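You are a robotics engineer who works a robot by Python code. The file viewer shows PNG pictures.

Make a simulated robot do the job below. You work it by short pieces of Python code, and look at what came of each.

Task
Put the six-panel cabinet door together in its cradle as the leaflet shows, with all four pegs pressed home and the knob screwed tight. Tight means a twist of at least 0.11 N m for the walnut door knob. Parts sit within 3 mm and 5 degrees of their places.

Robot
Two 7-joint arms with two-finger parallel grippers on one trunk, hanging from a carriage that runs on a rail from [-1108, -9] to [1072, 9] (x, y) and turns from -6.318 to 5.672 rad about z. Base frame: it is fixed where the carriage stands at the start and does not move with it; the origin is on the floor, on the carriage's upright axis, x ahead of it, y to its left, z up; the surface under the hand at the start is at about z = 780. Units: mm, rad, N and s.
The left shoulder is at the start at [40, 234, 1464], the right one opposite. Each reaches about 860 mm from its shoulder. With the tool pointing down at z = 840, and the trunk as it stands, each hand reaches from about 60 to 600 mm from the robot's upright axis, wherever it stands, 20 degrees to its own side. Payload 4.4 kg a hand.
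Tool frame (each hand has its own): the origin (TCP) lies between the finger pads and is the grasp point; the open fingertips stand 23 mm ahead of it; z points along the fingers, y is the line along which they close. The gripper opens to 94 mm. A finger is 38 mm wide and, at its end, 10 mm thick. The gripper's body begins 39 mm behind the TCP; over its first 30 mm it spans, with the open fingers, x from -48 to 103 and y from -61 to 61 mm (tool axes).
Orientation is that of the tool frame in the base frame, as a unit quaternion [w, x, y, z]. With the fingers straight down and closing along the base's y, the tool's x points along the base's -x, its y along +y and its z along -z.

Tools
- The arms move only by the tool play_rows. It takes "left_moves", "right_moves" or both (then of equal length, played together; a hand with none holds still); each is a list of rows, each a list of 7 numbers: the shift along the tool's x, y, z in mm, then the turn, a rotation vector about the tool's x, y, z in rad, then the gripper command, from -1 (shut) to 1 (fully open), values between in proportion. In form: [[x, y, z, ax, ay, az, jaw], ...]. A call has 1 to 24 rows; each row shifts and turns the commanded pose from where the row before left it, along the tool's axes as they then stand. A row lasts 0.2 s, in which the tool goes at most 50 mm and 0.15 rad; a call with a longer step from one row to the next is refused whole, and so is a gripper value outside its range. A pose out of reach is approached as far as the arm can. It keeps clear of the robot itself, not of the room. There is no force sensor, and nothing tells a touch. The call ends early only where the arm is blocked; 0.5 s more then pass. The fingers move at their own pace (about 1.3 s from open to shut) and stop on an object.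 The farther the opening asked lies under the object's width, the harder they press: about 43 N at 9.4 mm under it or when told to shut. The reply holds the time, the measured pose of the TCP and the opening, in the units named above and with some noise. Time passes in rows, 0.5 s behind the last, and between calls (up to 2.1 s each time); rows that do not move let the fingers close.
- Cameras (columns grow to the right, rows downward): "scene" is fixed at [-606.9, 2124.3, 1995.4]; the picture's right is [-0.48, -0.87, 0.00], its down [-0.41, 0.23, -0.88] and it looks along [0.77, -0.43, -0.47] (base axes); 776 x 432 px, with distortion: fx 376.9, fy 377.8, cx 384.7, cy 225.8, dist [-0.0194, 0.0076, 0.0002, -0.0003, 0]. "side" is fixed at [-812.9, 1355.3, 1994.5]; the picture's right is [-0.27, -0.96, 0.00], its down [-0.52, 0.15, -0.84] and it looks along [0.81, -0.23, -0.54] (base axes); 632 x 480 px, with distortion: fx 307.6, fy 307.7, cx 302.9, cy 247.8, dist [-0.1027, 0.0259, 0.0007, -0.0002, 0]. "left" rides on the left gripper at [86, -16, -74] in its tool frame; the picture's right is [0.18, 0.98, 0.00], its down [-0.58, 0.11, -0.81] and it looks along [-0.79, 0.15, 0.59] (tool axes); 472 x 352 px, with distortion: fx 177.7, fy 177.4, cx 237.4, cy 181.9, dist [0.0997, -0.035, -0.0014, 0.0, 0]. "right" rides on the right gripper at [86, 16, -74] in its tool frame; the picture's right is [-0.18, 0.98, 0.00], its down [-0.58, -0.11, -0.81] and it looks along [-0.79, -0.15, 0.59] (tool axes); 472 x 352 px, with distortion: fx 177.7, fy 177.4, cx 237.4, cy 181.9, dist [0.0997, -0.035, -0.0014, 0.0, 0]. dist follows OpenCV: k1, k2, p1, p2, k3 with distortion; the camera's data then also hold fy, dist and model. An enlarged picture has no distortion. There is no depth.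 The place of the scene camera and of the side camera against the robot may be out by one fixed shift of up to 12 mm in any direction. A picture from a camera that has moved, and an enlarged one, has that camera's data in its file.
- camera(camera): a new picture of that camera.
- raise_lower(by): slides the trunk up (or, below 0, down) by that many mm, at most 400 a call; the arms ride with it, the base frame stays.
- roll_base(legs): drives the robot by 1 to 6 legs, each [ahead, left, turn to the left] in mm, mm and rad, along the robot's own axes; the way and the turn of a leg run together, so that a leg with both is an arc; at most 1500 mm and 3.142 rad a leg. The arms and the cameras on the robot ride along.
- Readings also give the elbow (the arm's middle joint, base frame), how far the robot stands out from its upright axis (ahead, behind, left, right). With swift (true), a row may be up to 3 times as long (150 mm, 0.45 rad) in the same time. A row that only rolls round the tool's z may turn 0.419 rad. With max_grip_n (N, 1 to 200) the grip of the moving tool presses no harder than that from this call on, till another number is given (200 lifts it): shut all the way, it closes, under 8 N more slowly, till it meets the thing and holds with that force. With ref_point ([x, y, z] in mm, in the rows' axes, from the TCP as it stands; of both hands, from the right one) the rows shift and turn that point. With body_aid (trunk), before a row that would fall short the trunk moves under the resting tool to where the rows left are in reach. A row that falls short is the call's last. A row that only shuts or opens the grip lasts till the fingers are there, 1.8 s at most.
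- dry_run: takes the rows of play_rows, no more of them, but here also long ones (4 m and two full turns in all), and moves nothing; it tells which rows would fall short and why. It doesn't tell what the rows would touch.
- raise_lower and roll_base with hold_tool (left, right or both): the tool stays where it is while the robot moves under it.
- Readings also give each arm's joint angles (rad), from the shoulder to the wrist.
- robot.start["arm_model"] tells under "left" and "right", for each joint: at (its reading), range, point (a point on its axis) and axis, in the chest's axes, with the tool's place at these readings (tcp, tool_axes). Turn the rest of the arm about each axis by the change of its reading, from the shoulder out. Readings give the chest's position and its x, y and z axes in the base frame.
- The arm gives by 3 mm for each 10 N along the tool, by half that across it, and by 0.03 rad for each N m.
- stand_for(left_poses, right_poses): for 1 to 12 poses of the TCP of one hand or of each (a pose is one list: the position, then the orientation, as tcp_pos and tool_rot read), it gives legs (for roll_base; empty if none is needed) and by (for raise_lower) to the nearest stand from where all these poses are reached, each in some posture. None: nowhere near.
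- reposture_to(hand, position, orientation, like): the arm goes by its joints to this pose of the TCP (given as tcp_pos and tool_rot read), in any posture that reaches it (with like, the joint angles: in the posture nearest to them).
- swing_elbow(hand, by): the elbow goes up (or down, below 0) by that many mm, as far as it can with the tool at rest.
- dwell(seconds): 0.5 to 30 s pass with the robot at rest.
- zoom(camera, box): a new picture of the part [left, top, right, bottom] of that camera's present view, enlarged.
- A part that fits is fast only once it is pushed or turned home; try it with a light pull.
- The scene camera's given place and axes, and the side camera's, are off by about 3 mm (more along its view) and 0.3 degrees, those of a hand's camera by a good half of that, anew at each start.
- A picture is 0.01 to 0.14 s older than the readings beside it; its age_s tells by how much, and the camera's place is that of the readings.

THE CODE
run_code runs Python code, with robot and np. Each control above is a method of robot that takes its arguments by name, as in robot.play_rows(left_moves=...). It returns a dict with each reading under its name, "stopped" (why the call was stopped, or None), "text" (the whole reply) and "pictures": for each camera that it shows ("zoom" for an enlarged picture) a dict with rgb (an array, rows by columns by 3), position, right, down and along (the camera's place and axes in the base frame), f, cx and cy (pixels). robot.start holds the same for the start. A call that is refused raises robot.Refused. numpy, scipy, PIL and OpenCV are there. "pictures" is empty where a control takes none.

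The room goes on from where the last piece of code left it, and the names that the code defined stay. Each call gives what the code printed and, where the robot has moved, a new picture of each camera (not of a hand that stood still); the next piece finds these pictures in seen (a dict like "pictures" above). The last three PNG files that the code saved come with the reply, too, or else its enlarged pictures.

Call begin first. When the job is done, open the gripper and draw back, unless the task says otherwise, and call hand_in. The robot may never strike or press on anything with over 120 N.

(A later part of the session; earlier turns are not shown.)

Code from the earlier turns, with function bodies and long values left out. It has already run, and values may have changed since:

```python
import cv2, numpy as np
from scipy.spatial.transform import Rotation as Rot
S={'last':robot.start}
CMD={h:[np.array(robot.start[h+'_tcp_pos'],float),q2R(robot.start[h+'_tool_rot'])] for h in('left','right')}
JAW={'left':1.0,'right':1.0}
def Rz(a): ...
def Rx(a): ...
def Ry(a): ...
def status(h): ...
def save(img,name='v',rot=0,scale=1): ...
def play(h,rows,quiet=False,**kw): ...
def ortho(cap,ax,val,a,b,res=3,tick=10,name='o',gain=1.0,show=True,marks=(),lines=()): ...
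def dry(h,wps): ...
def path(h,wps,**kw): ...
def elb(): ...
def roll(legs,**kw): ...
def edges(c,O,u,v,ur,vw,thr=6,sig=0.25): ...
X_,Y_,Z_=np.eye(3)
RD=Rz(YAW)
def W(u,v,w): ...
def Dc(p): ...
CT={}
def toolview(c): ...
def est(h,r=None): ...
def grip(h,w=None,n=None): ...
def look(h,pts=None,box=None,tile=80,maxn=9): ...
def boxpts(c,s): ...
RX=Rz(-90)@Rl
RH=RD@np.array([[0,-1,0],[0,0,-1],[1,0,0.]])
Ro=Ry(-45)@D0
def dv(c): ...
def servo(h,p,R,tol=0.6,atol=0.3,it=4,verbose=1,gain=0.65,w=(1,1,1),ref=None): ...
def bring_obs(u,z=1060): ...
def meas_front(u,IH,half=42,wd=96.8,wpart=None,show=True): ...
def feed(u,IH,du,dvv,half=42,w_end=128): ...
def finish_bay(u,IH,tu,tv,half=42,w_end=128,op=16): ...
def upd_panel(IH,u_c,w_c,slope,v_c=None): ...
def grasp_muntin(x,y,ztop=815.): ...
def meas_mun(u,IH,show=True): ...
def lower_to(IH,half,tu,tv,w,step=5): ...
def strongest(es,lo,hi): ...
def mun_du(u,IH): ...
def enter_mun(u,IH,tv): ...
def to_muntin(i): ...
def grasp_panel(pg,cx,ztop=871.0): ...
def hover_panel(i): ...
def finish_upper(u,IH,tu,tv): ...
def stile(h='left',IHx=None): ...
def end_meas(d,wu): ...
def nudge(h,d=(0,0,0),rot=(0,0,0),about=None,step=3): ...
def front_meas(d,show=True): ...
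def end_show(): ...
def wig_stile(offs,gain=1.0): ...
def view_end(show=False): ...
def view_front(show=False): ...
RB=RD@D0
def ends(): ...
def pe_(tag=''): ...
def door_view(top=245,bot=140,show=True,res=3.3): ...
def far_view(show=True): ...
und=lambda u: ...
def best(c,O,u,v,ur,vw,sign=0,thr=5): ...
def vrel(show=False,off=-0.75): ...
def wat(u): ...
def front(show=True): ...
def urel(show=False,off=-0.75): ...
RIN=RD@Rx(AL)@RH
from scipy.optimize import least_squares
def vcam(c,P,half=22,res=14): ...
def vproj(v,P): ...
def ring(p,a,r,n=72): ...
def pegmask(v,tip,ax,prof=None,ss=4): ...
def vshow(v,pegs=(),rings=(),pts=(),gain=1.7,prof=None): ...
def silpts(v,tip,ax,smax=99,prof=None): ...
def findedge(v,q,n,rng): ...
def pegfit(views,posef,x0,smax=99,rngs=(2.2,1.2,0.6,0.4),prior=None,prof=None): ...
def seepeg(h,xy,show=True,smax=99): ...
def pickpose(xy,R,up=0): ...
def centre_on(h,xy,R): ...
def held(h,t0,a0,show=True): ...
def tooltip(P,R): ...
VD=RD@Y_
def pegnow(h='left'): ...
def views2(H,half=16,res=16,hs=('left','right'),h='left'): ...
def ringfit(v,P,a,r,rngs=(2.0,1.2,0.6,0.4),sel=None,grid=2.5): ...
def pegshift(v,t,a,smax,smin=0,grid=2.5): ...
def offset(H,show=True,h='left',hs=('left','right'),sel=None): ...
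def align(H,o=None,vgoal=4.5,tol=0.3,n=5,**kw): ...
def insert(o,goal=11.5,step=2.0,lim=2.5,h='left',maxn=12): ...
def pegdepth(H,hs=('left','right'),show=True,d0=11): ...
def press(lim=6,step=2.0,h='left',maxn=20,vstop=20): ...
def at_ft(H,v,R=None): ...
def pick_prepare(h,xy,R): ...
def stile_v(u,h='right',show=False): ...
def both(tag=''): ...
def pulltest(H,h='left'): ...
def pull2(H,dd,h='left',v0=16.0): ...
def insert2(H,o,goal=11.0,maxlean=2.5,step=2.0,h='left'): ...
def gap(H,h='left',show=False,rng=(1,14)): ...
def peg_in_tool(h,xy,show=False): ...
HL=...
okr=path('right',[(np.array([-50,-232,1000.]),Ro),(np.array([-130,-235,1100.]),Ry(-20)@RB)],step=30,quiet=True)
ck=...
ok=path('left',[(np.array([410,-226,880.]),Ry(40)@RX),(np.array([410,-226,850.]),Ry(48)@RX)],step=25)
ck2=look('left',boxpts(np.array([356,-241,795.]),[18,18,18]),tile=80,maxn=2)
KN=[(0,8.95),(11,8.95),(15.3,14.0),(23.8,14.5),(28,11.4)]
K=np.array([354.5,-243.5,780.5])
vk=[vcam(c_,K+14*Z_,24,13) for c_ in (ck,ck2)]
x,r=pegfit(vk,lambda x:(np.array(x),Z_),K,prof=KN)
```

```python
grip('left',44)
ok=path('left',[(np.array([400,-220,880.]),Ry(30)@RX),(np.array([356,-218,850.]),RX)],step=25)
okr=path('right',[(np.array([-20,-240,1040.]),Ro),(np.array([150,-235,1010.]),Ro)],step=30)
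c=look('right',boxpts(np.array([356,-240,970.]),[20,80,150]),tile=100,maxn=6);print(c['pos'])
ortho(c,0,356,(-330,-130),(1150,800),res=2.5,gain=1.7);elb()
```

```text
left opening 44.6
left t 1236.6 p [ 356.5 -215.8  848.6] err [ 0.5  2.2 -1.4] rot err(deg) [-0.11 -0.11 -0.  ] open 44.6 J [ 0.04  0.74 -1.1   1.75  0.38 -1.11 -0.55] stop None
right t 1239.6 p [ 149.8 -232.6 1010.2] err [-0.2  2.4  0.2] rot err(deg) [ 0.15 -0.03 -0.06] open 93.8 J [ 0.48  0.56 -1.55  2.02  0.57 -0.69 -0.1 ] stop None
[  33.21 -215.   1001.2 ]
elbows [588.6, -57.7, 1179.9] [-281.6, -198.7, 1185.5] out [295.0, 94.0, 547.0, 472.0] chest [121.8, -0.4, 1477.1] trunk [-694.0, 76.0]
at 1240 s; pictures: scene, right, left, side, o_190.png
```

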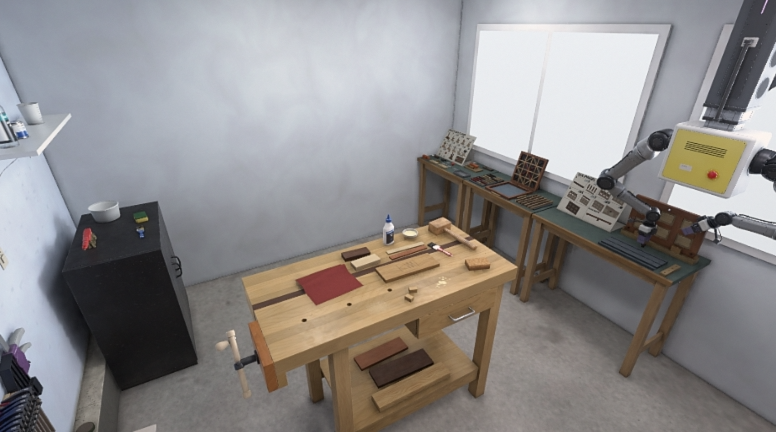

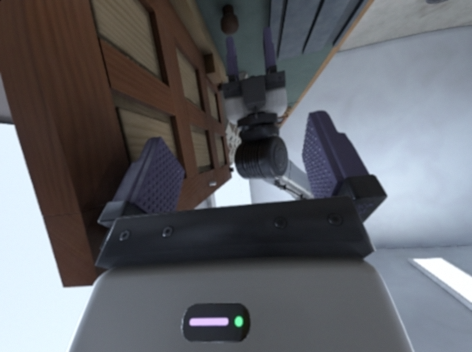

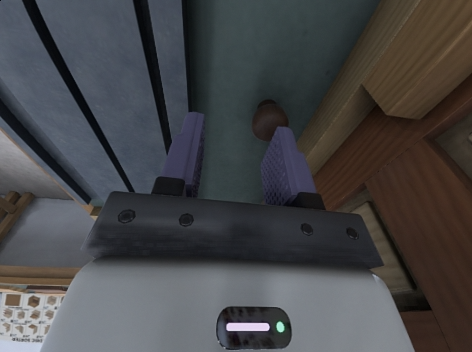

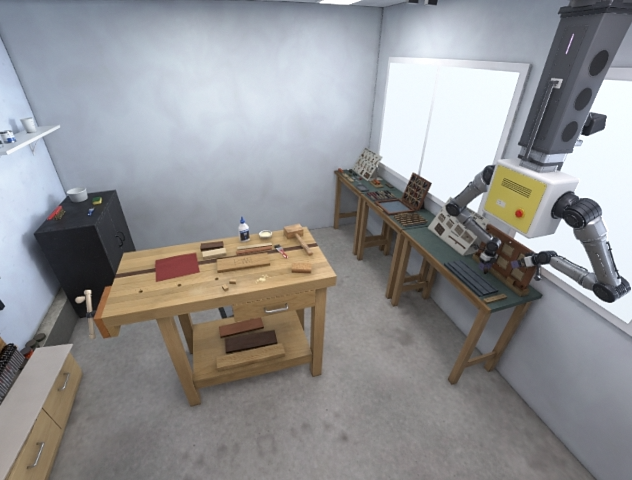

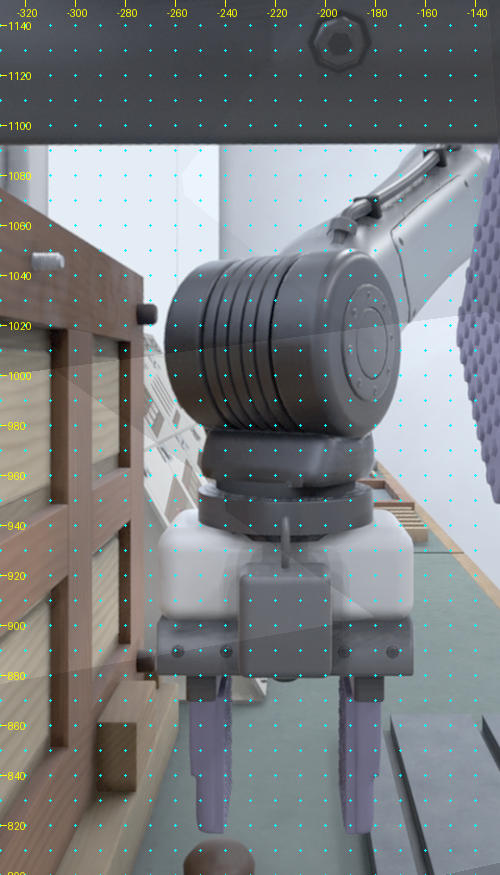

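```python
def knob_in_tool(h,xy,show=False):
    K=np.array([xy[0],xy[1],780.5]);c=look(h,boxpts(K+14*Z_,[16,16,16]),tile=80,maxn=2);pe,Re=c['tcp']
    c['pos']=pe+Re@CT[h][0];c['R']=Re@CT[h][1];v=vcam(c,K+14*Z_,24,13)
    x,r=pegfit([v],lambda x:(np.array([x[0],x[1],780.5]),Z_),xy,prof=KN,rngs=(2.0,1.2,0.6,0.4))
    t=Re.T@(np.r_[x,780.5]-pe);a=Re.T@Z_;print('  knob',x,'res %.2f'%r,'base in tool',t,'head',t+20*a,'axis',a)
    if show: save(vshow(v,[(np.r_[x,780.5],Z_)],prof=KN),'knob')
    return x,t,a
grip('left',41)
path('left',[(np.array([356,-243,846.]),RX)],step=12,quiet=True);servo('left',np.array([356,-243,843.]),RX,atol=0.2)
kxy,t,a=knob_in_tool('left',(356,-243.1))
path('left',[(np.r_[kxy,810.5]+CMD['left'][0]-est('left')[0],CMD['left'][1])],step=8,quiet=True)
for i in range(6):
    kxy,t,a=knob_in_tool('left',kxy);e=t+20*a-[0,0,10]
    if abs(e[0])<0.3 and abs(e[1])<0.7 and abs(e[2])<1: break
    nudge('left',CMD['left'][1]@(0.8*e))
kxy,kt,ka=knob_in_tool('left',kxy,True)
```

```text
left opening 41.5
left servo it 2 at [ 355.77 -242.64  843.  ] err [-0.23  0.36 -0.  ] ref err [-0.23  0.36 -0.  ] rot [-0.11 -0.01 -0.  ] open 41.5
  knob [ 355.88 -242.89] res 0.09 base in tool [ 0.1   0.13 62.5 ] head [ 0.1   0.17 42.5 ] axis [ 0.  0. -1.]
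  knob [ 355.77 -243.17] res 0.07 base in tool [ 0.03 -0.21 29.95] head [ 0.   -0.16  9.95] axis [-0.  0. -1.]
  knob [ 355.76 -243.15] res 0.07 base in tool [ 0.01 -0.23 29.95] head [-0.01 -0.18  9.95] axis [-0.  0. -1.]
at 1244 s; pictures: scene, left, side, knob_191.png
```

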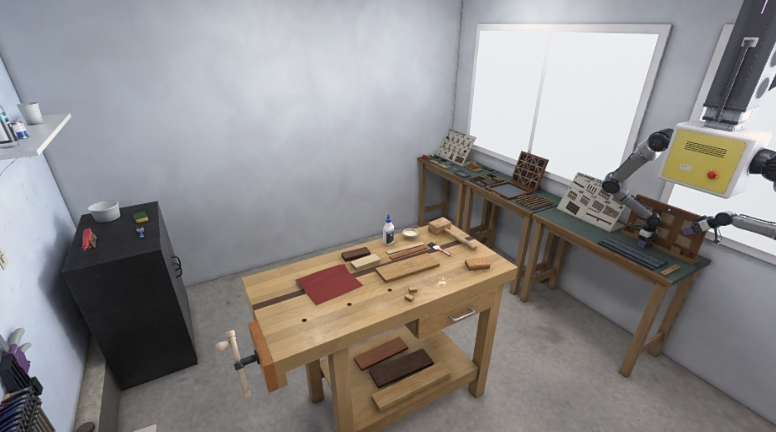

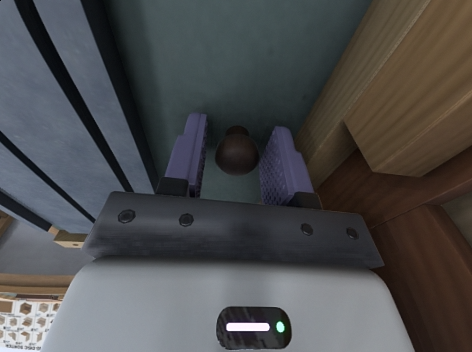

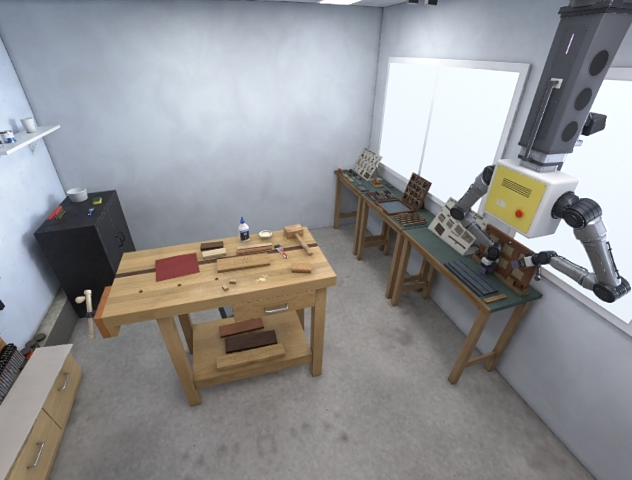

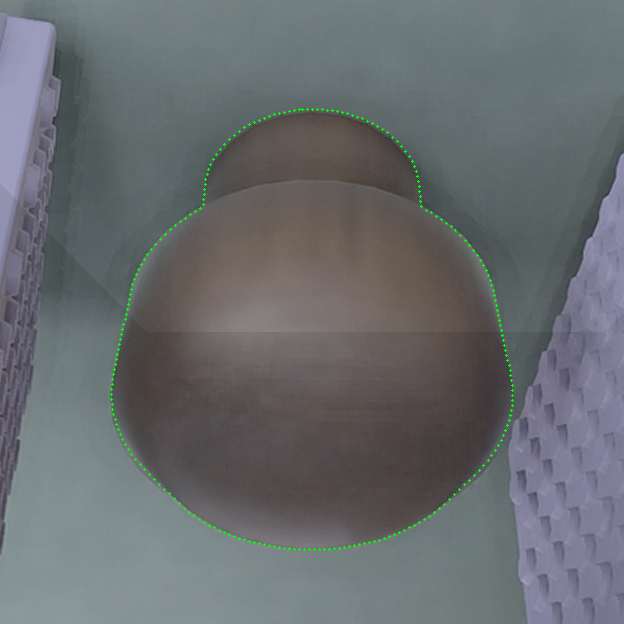

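```python
def kheld(h,t0,a0,show=True,smax=99):
    pe,Re=est(h);c=look(h,boxpts(pe+Re@(t0+14*a0),[16,16,16]),tile=80,maxn=2);tv=toolview(c);v=vcam(tv,t0+14*a0,24,13)
    b0=t0+20*a0;los=b0-CT[h][0];los/=np.linalg.norm(los);e1=np.cross(los,[0,1,0]);e1/=np.linalg.norm(e1);e2=np.cross(e1,los)
    def posef(x):
        a=Rot.from_rotvec(np.radians([x[3],x[2],0])).apply(a0)
        return b0+x[0]*e1+x[1]*e2-20*a,a
    x,r=pegfit([v],posef,[0,0,0,0],smax=smax,prior=[0,0,0.02,0.02],prof=KN,rngs=(1.2,0.6,0.4));t,a=posef(x)
    print('  held: shift',x,'res %.2f'%r,'base',t,'head',t+20*a,'tilt deg',np.degrees(a[:2]))
    if show: save(vshow(v,[(t,a)],prof=KN),'held')
    return t,a
kheld('left',kt,ka,False)
grip('left',n=20)
kheld('left',kt,ka,False)
RK=RD@RH
ok=path('left',[(CMD['left'][0]+[0,6,35],RX),(np.array([356,-180,920.]),RX)],step=15,quiet=True)
kt1,ka1=kheld('left',kt,ka)
ok=path('left',[(np.array([335,-150,965.]),Rx(25)@RH),(np.array([314.5,-190,1035.]),RK)],step=25)
kt1,ka1=kheld('left',kt1,ka1,False)
```

```text
held: shift [-0.06 -0.   -1.04 -0.3 ] res 0.04 base [-0.31 -0.13 29.99] head [ 0.03 -0.18 10.  ] tilt deg [ 0.98 -0.14]
left opening 27.7
  held: shift [ 0.47 -0.3  -1.73 -0.8 ] res 0.05 base [-0.95 -0.25 29.64] head [-0.37 -0.48  9.65] tilt deg [ 1.66 -0.64]
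  held: shift [ 0.44 -0.21 -2.06 -0.54] res 0.05 base [-1.04 -0.25 29.65] head [-0.34 -0.38  9.66] tilt deg [ 2.   -0.38]
left t 1252.4 p [ 312.4 -188.6 1034.6] err [-2.1  1.4 -0.4] rot err(deg) [-0.23 -0.   -0.06] open 27.6 J [ 0.1   0.77 -1.73  1.95 -1.54 -1.69 -1.17] stop None
  held: shift [-0.1  -0.01 -1.47  0.36] res 0.07 base [-1.48 -0.38 29.69] head [-0.27 -0.39  9.73] tilt deg [ 3.47 -0.03]
at 1252 s; pictures: scene, left, side, held_192.png
```

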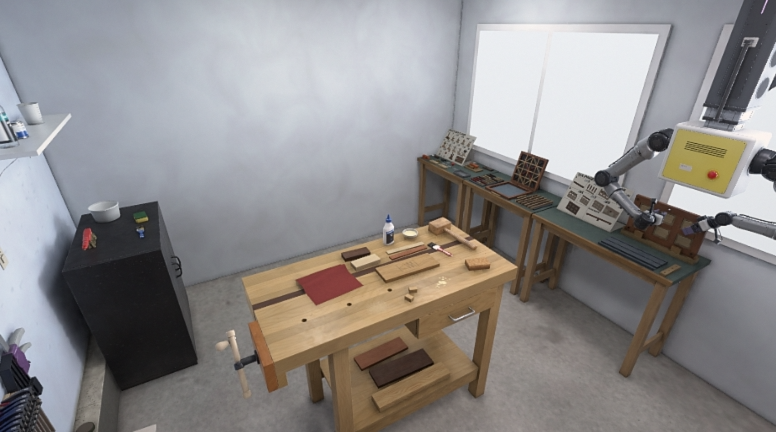

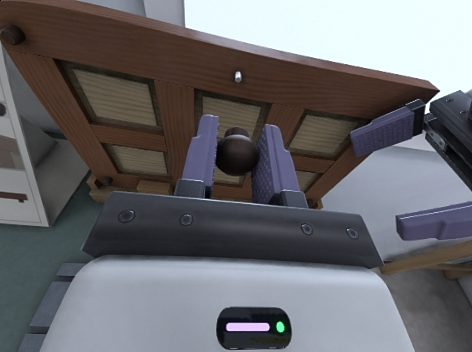

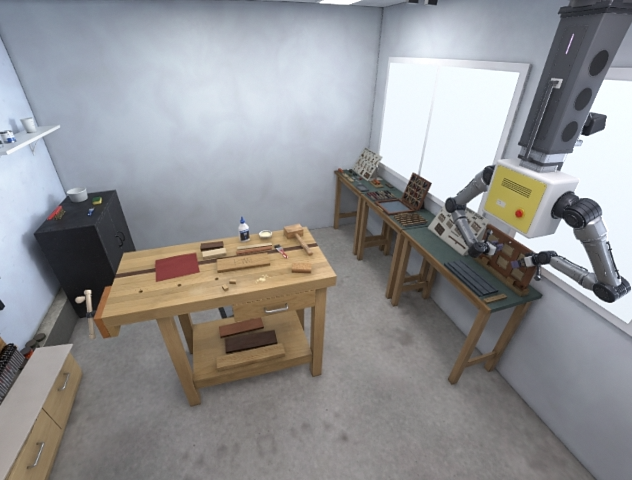

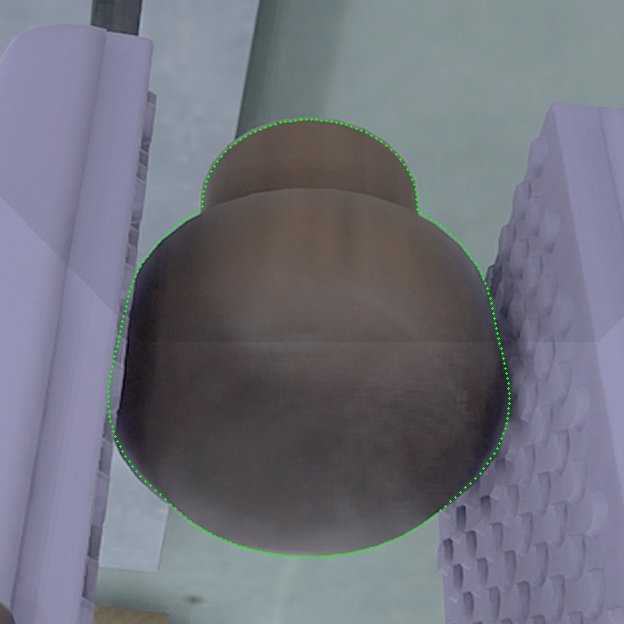

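```python
okr=path('right',[(np.array([135,-232,1075.]),Ro)],step=30,quiet=True)
KB=np.array([-0.6,-0.3,29.7]);KA=np.array([0.02,0,-1.]);KA/=np.linalg.norm(KA)
def rollR(deg): return RK@Rz(deg)
def kpose(v,R,uw=(0,188.5)): return W(uw[0],v,uw[1])-R@KB
ok=path('left',[(kpose(38,RK),RK)],step=12,quiet=True);servo('left',kpose(36,RK),RK,ref=KB,atol=0.2)
STUD=[(0,3.0),(9,3.0),(10.3,2.0)]
def kviews(half=24,res=13,hs=('left','right'),h='left',vc=26):
    P=W(0,11,188.5);vs=[];pe,Re=est(h);t,a=pe+Re@KB,Re@KA
    for g in hs:
        c=look(g,boxpts(P+(vc-11)*VD,[14,22,14]),tile=80,maxn=2)
        if g==h: c['pos']=pe+Re@CT[g][0];c['R']=Re@CT[g][1]
        vs.append(vcam(c,P+(vc-11)*VD,half,res))
    return vs,P,t,a
def kshow(v,P,t,a):
    im=vshow(v,[(t,a)],prof=KN,gain=2)
    cs,_=cv2.findContours(pegmask(v,P,VD,STUD),cv2.RETR_EXTERNAL,cv2.CHAIN_APPROX_NONE)
    for cc in cs:
        for q in cc[::5,0]: cv2.circle(im,(int(q[0]),int(q[1])),0,(255,255,0),2)
    return im
vs,P,t,a=kviews(vc=30)
save(np.hstack([kshow(v,P,t,a) for v in vs]),'kn')
print(dry('left',[(CMD['left'][0],rollR(d_)) for d_ in (-70,-140,-215)]),dry('left',[(CMD['left'][0],rollR(d_)) for d_ in (50,90)]))
```

```text
left servo it 2 at [ 313.26 -248.21 1039.34] err [ 0.02  0.2  -0.26] ref err [ 0.07  0.2  -0.21] rot [-0.1  -0.03  0.11] open 27.6
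True True
at 1256 s; pictures: scene, right, left, side, kn_193.png
```

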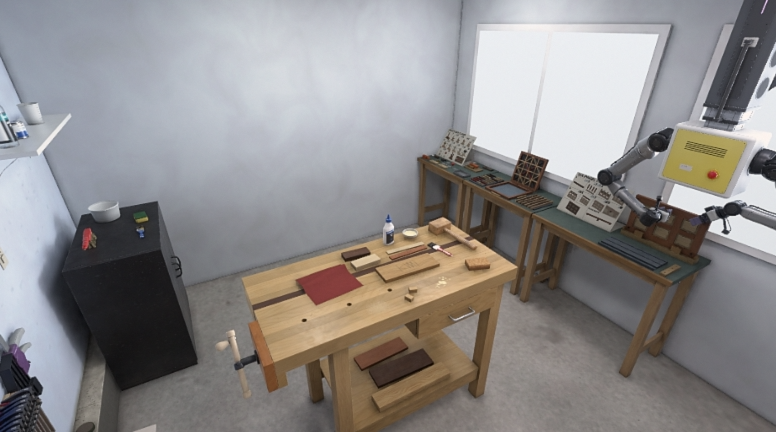

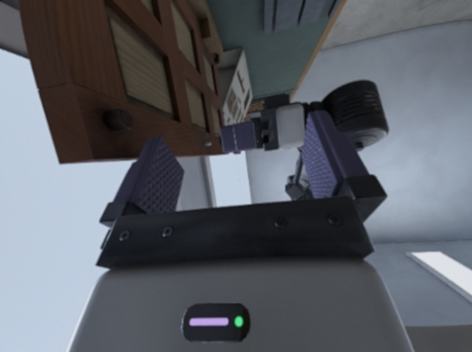

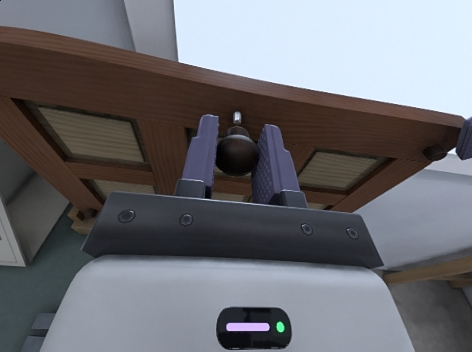

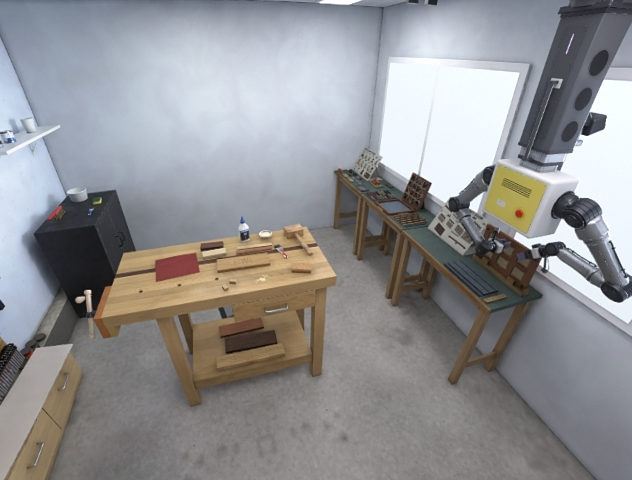

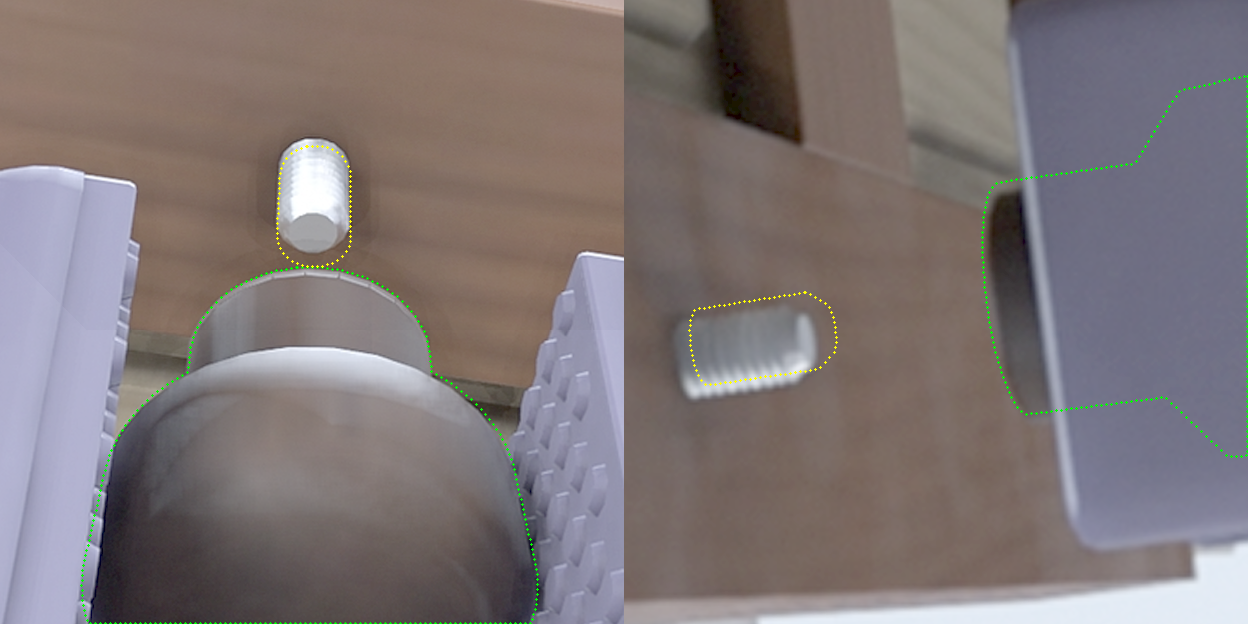

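```python
kt1,ka1=kheld('left',kt1,ka1,False)
def spin(h,deg,adv=0.0,step=20.0,jaw=None,**kw):
    n=max(1,int(np.ceil(abs(deg)/step)));j=JAW[h] if jaw is None else jaw
    rows=[[0,0,adv/n,0,0,np.radians(deg)/n,j] for _ in range(n)]
    return play(h,rows,quiet=True,**kw)
TH=-215
ok=spin('left',TH);status('left')
kt1,ka1=kheld('left',kt1,ka1,True)
```

```text
held: shift [-0.03 -0.01  1.71 -0.03] res 0.06 base [-0.87 -0.39 29.74] head [-0.26 -0.41  9.75] tilt deg [ 1.76 -0.06]
left t 1258.7 p [ 314.9 -246.2 1039.8] err [1.08 1.59 0.25] rot err(deg) [ 0.13 -0.09  0.19] open 27.6 J [ 0.1   0.79 -1.55  1.97 -1.47 -1.52  2.57] stop None
  held: shift [ 0.05  0.02 -0.81 -0.52] res 0.06 base [-1.19 -0.18 29.69] head [-0.29 -0.38  9.71] tilt deg [ 2.57 -0.57]
at 1259 s; pictures: scene, left, side, held_194.png
```

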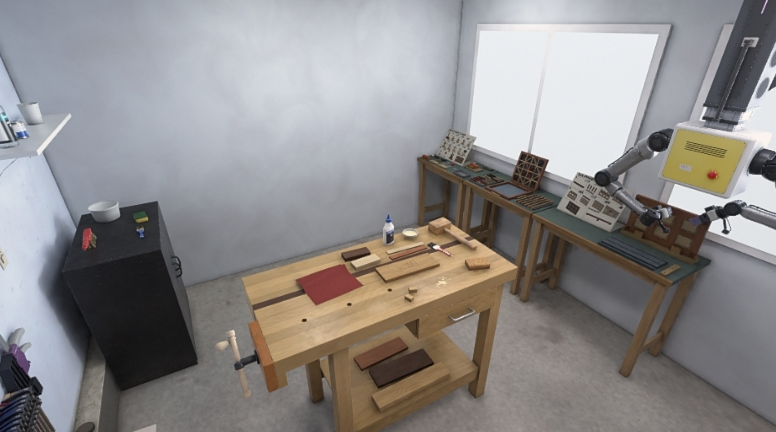

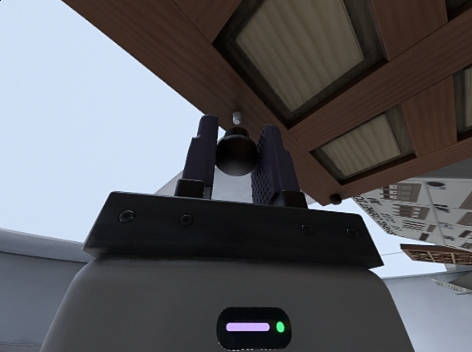

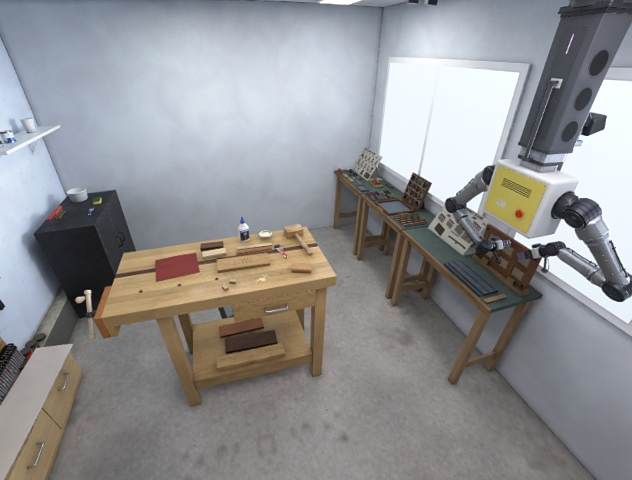

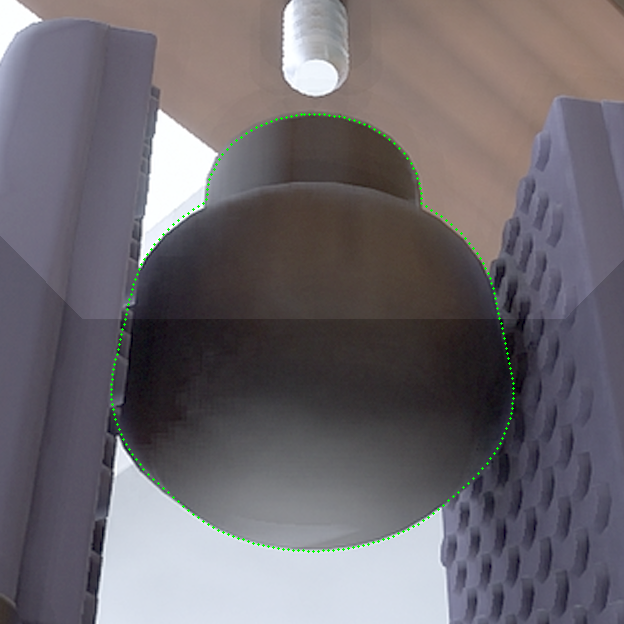

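```python
STUD=[(0,3.0),(8.2,3.0),(9.3,1.9)]
KB=np.array([-0.8,-0.3,29.7]);KA=np.array([0.025,0,-1.]);KA/=np.linalg.norm(KA)
def shiftfit(v,t,a,prof,smin,smax,grid=2.5,keep=None):
    s,off,q0,n=silpts(v,t,a,smax,prof);k=s>=smin;s,off,q0,n=s[k],off[k],q0[k],n[k];findedge(v,q0,n,3)
    if 'G' not in v: v['G']=[np.gradient(s_) for s_ in v['sm']]
    bestv=-1
    for dx in np.arange(-grid,grid+.01,0.125)*v['res']:
        for dy in np.arange(-grid,grid+.01,0.125)*v['res']:
            ii=np.clip((q0+[dx,dy]).round().astype(int),0,v['img'].shape[0]-1)
            g=np.sqrt(sum((G[1][ii[:,1],ii[:,0]]*n[:,0]+G[0][ii[:,1],ii[:,0]]*n[:,1])**2 for G in v['G']))
            sc=np.sqrt(g).mean()
            if sc>bestv: bestv=sc;sh=np.array([dx,dy])
    for rg in (0.4,0.3):
        e,g=findedge(v,q0+sh,n,rg*v['res']);w=np.minimum(g/1.5,1)
        sh=least_squares(lambda s_:w*((q0+s_-e)*n).sum(1)/v['res'],sh,loss='cauchy',f_scale=0.1).x
    D=(t-v['pos'])@v['R'][:,2]
    return t+v['R'][:,:2]@sh*D/v['f']
def koffset(show=True,vc=24):
    vs,P,t,a=kviews(vc=vc,half=20,res=15);A=[];b=[];ims=[]
    for v,g in zip(vs,('left','right')):
        Ps=shiftfit(v,P,VD,STUD,0,99,grid=3);tt=shiftfit(v,t,a,KN,0,5,grid=0.6 if g=='left' else 2.5)
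        los=(Ps+tt)/2-v['pos'];los/=np.linalg.norm(los);M=np.eye(3)-np.outer(los,los);A.append(M);b.append(M@(tt-Ps-9.3*VD))
        ims.append(kshow(v,Ps,tt,a))
    o,res,_,_=np.linalg.lstsq(np.vstack(A),np.concatenate(b),rcond=None);o=RD.T@o
    print('  base-studtip (u,v,w)',o,'resid %.2f'%np.sqrt(res.sum()),' est base',Dc(t),'axis',RD.T@a)
    if show: save(np.hstack(ims),'kn')
    return o
o=koffset(vc=28)
```

```text
base-studtip (u,v,w) [-1.48 20.11 -0.71] resid 0.34  est base [ -0.13  36.63 190.26] axis [-0.03  1.   -0.02]
at 1259 s; pictures: kn_195.png
```

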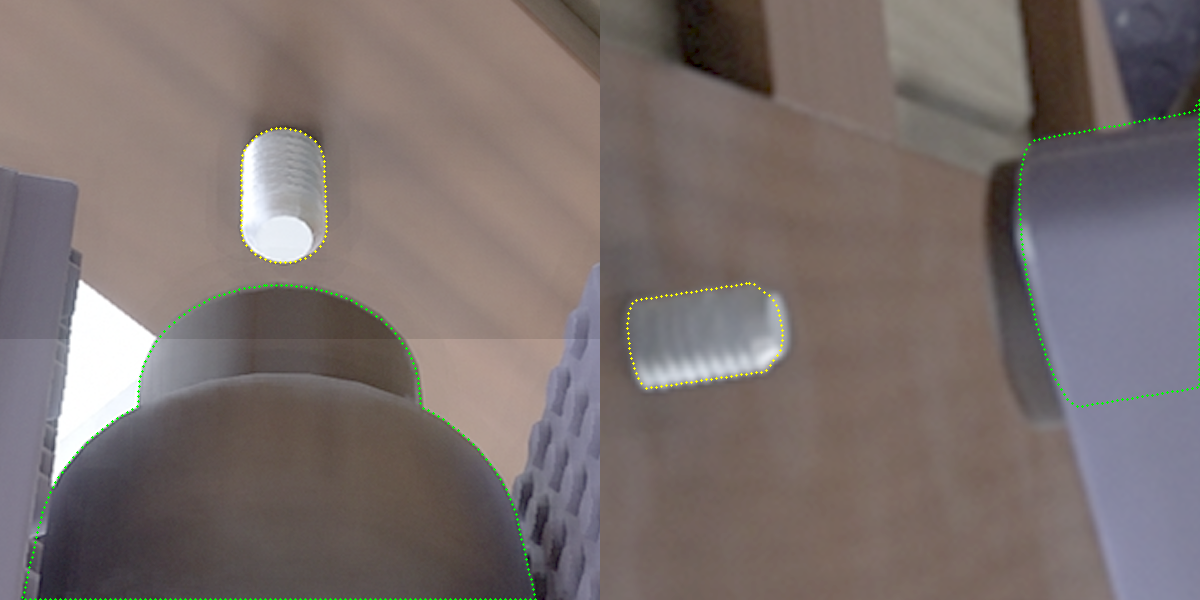

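```python
def koffset(show=True,vc=24):
    vs,P,t,a=kviews(vc=vc,half=20,res=15);A=[];b=[];ims=[]
    for v,g in zip(vs,('left','right')):
        Ps=shiftfit(v,P,VD,STUD,0,99,grid=3)
        tt=shiftfit(v,t,a,KN,0,5,grid=0.6) if g=='left' else shiftfit(v,t+0.5*(Ps-P),a,KN,0,2.2,grid=1.0)
        los=(Ps+tt)/2-v['pos'];los/=np.linalg.norm(los);M=np.eye(3)-np.outer(los,los);A.append(M);b.append(M@(tt-Ps-9.3*VD))
        ims.append(kshow(v,Ps,tt,a))
    o,res,_,_=np.linalg.lstsq(np.vstack(A),np.concatenate(b),rcond=None);o=RD.T@o
    print('  base-studtip (u,v,w)',o,'resid %.2f'%np.sqrt(res.sum()),' est base',Dc(t),'axis',RD.T@a)
    if show: save(np.hstack(ims),'kn')
    return o
o=koffset(vc=28)
```

```text
base-studtip (u,v,w) [-0.11 17.34  0.52] resid 0.18  est base [ -0.13  36.63 190.26] axis [-0.03  1.   -0.02]
at 1259 s; pictures: kn_196.png
```

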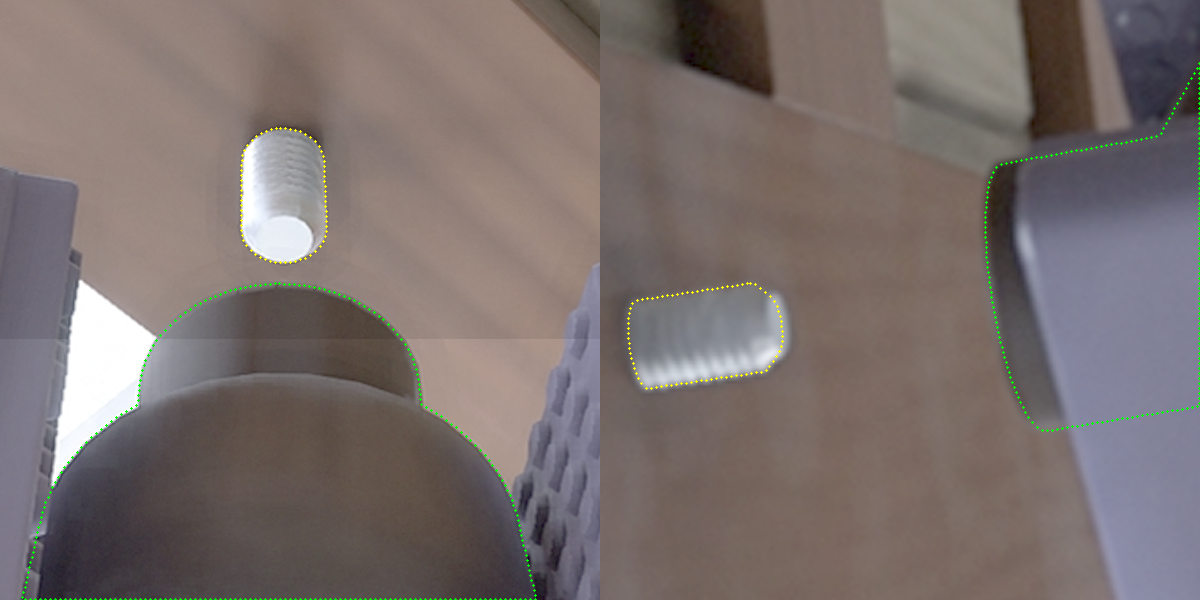

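```python
nudge('left',RD@np.array([-0.6*o[0],-(o[1]-9),-0.6*o[2]]),step=4)
for i in range(5):
    o=koffset(show=False)
    if max(abs(o[0]),abs(o[2]))<0.4: break
    nudge('left',RD@np.array([-0.8*o[0],0,-0.8*o[2]]))
o=koffset()
```

```text
base-studtip (u,v,w) [-0.24  9.48  0.24] resid 0.20  est base [ -0.21  28.55 190.41] axis [-0.02  1.   -0.02]
  base-studtip (u,v,w) [-0.2   9.44  0.27] resid 0.16  est base [ -0.21  28.55 190.41] axis [-0.02  1.   -0.02]
at 1260 s; pictures: scene, left, side, kn_197.png
```

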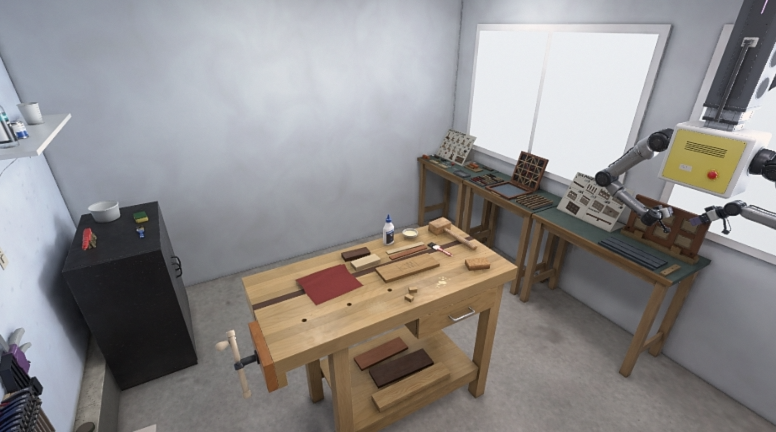

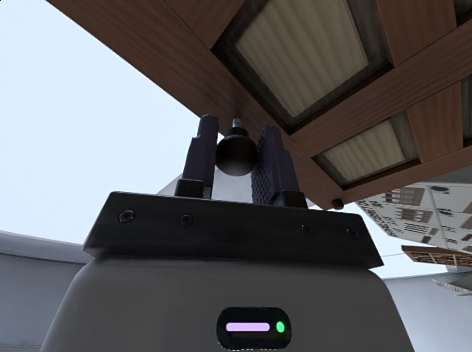

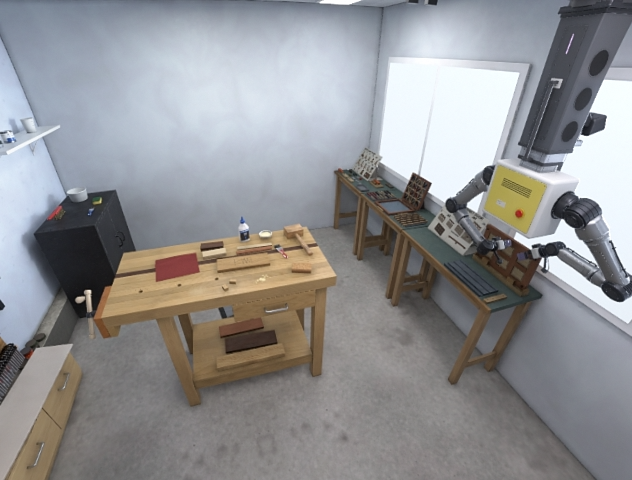

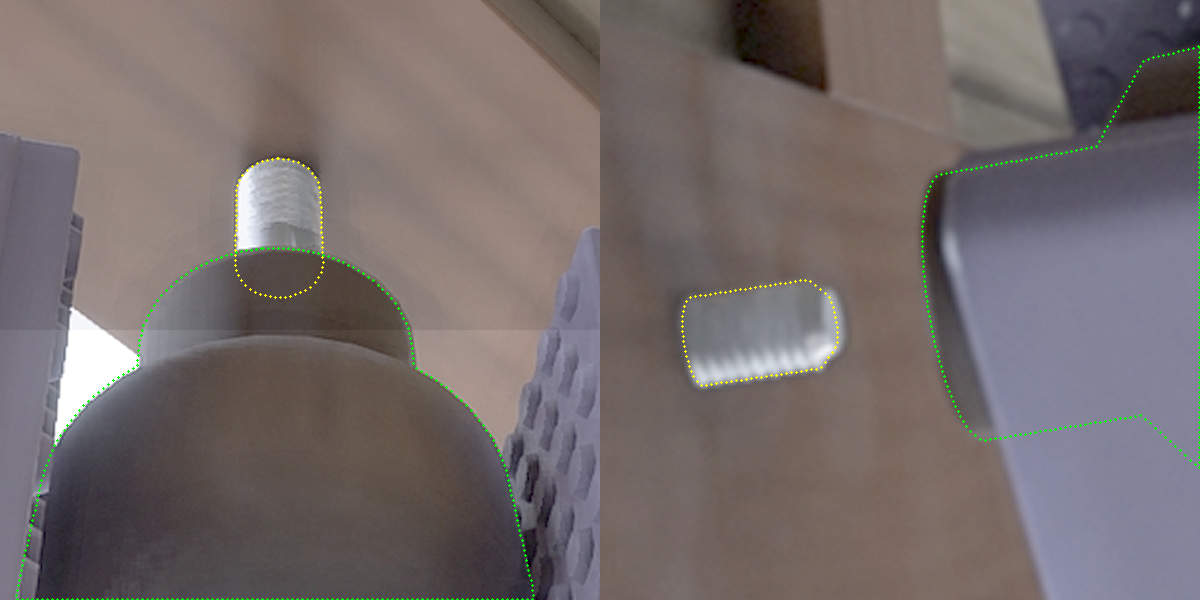

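```python
grip('right',38)
way=[(np.array([140,-260,1112.]),Ry(-30)@RB),(np.array([200,-315,1112.]),RB),(W(66,0,258),RB)]
okr=path('right',way,step=25);elb()
d=stile_v(50)
```

```text
right opening 38.2
right t 1264.7 p [ 379.1 -313.5 1107.5] err [-1.25  0.04 -1.  ] rot err(deg) [ 0.11  0.   -0.14] open 38.2 J [ 0.91 -0.36 -1.55  1.29  0.9  -1.64  0.05] stop None
elbows [598.9, -65.7, 1192.4] [52.7, -304.8, 1272.3] out [392.0, 94.0, 543.0, 308.0] chest [121.7, -0.4, 1476.7] trunk [-694.0, 76.0]
-12.35(61) 12.30(-15) 13.23(27) 13.84(-52) 14.36(21) 14.88(-33)
at 1265 s; pictures: scene, right, side, 3176_zoom.png, 3177_zoom.png
```

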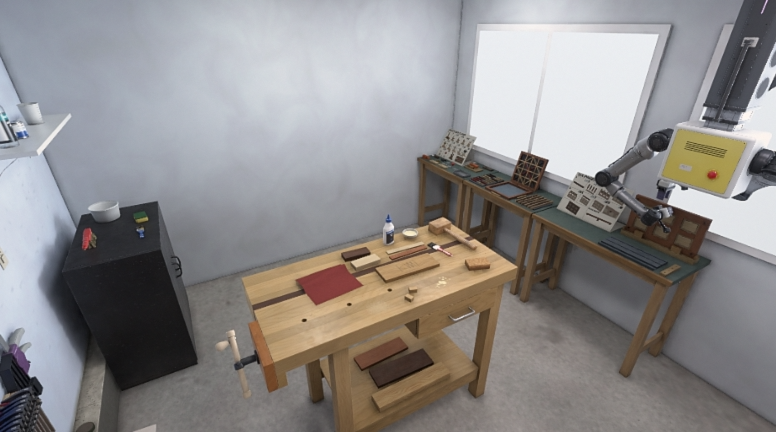

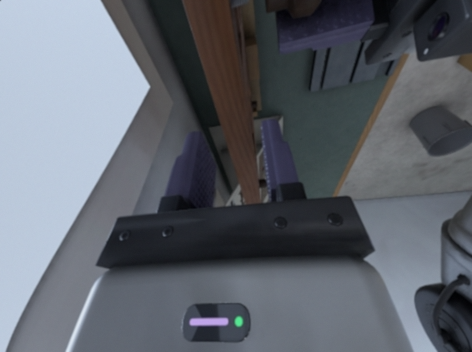

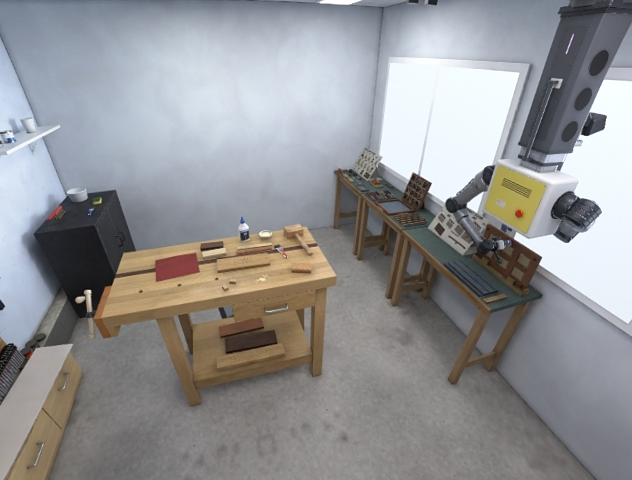

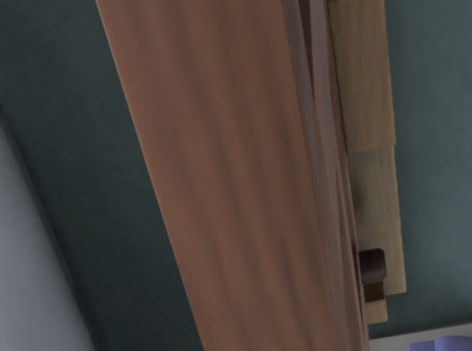

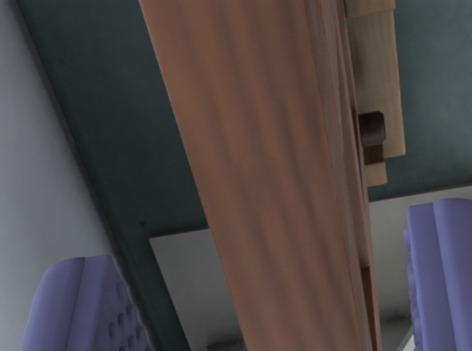

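```python
ok=path('right',[(W(66,-1.2,210),RB)],step=12,quiet=True);servo('right',W(66,-1.2,210),RB)
grip('right',n=200)
def top(show=True,res=16):
    c=look('right',boxpts(W(0,22,189),[14,20,10]),tile=80,maxn=2);d=dv(c)
    if show: ortho(d,2,188.5,(-16,18),(2,46),res=res,tick=2,gain=1.8)
    return d
d=top();print(d['pos'])
vs,P,t,a=kviews(vc=22,half=20,res=15,hs=('left',));save(kshow(vs[0],P,t,a),'kn')
```

```text
right servo it 1 at [ 380.02 -314.98 1060.07] err [-0.34 -0.24 -0.43] ref err [-0.34 -0.24 -0.43] rot [-0.03 -0.01 -0.15] open 38.2
right opening 21.9
[-22.83  16.92 284.97]
at 1268 s; pictures: scene, right, side, o_198.png, kn_199.png
```

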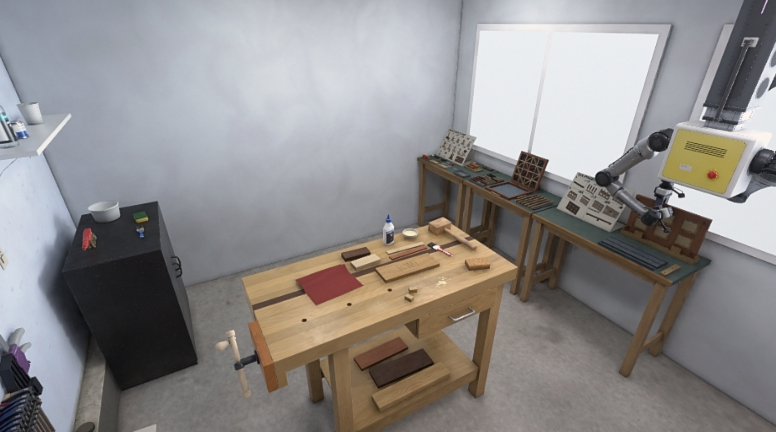

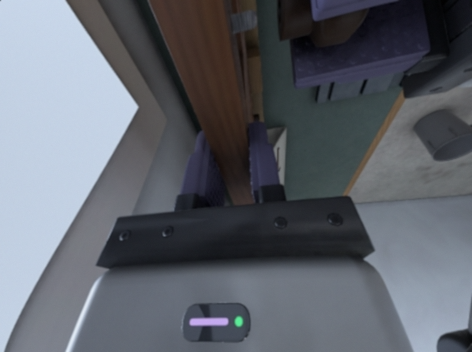

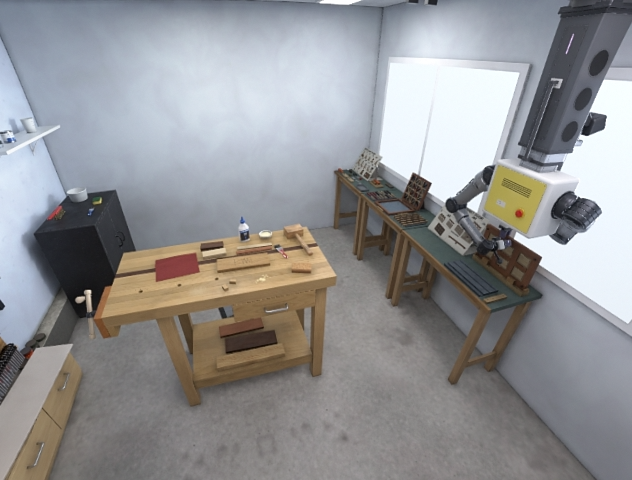

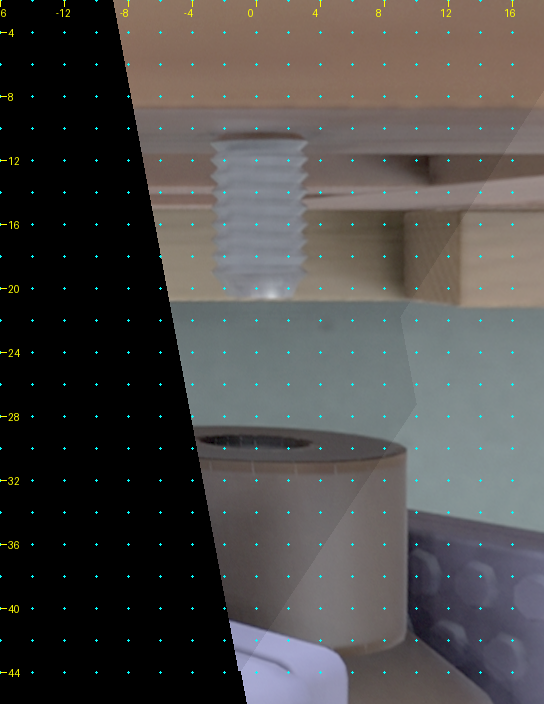

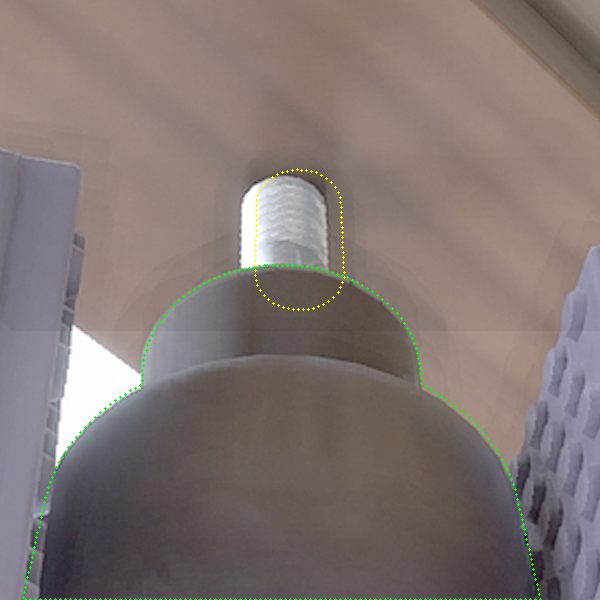

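```python
def kstate(tag='',show=False):
    d=top(show);pe,Re=est('left');b=Dc(pe+Re@KB);lag=RD.T@(pe-CMD['left'][0])-KL0
    e=edges(d,np.array([5.5,0,188.5]),Y_,X_,(max(b[1]-3,9),b[1]+4),1.0,thr=6)
    f=edges(d,np.array([5.0,0,208.]),Y_,X_,(6,13),4.0,thr=3)
    print(' ',tag,'base est',b,'lag',lag,'open %.1f'%S['last']['left_opening'],'J7 %.2f'%S['last']['left_joints'][6] if 'left_joints' in S['last'] else '','| edges',[(float(x),y) for x,y in e],'face',[(float(x),y) for x,y in f])
    return d,b,lag
KL0=RD.T@(est('left')[0]-CMD['left'][0])
kstate('start')
nudge('left',-VD*6.5);kstate(show=True)
for i in range(6):
    nudge('left',-VD*1.5);d,b,lag=kstate()
    if lag[1]>1.8: break
d=top()
```

```text
start base est [ -0.02  28.57 190.29] lag [0. 0. 0.] open 27.6  | edges [(29.05, -64), (30.96, 13), (31.57, 22)] face [(10.3, -21), (11.27, 7), (12.0, 5), (12.64, -51)]
   base est [ -0.36  22.07 189.67] lag [-0.29  0.   -0.62] open 27.6  | edges [(19.48, 21), (20.8, -61), (22.27, -53), (23.64, 12)] face [(10.28, -34), (11.24, 7), (12.0, 6), (12.63, -55)]
   base est [ -0.17  20.37 189.8 ] lag [-0.11 -0.2  -0.49] open 27.6  | edges [(19.02, 20), (20.5, -98), (21.62, 6)] face [(10.02, -32), (10.99, 6), (11.76, 6), (12.4, -53)]
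   base est [  0.89  18.75 189.74] lag [ 0.92 -0.32 -0.54] open 27.6  | edges [(16.5, 11), (17.05, 8), (18.41, 7), (19.3, -62), (20.18, 6)] face [(10.09, -34), (11.07, 6), (11.85, 5), (12.48, -51)]
   base est [ -0.57  16.52 190.15] lag [-0.52 -1.05 -0.15] open 27.6  | edges [(14.06, 17), (14.75, -80), (16.42, 12), (17.52, -48)] face [(10.03, -33), (10.99, 5), (11.78, 7), (12.4, -49)]
   base est [  0.03  14.92 189.88] lag [ 0.08 -1.15 -0.44] open 27.6  | edges [(13.24, 56), (14.05, 20), (14.77, -80), (15.97, -33)] face [(10.02, -36), (11.8, 7), (12.4, -45)]
   base est [ -0.04  13.5  190.17] lag [-0.02 -1.07 -0.15] open 27.6  | edges [(11.17, 14), (12.06, 11), (13.43, 45), (14.19, -100)] face [(6.37, -3), (10.22, -39), (11.38, -5), (12.01, 10), (12.59, -44)]
   base est [  0.06  13.48 189.85] lag [ 0.07  0.42 -0.45] open 27.6  | edges [(11.39, -11), (13.39, 53), (14.08, -96)] face [(10.08, -38), (11.28, -5), (11.9, 9), (12.49, -41)]
at 1272 s; pictures: scene, left, side, o_200.png, o_201.png
```

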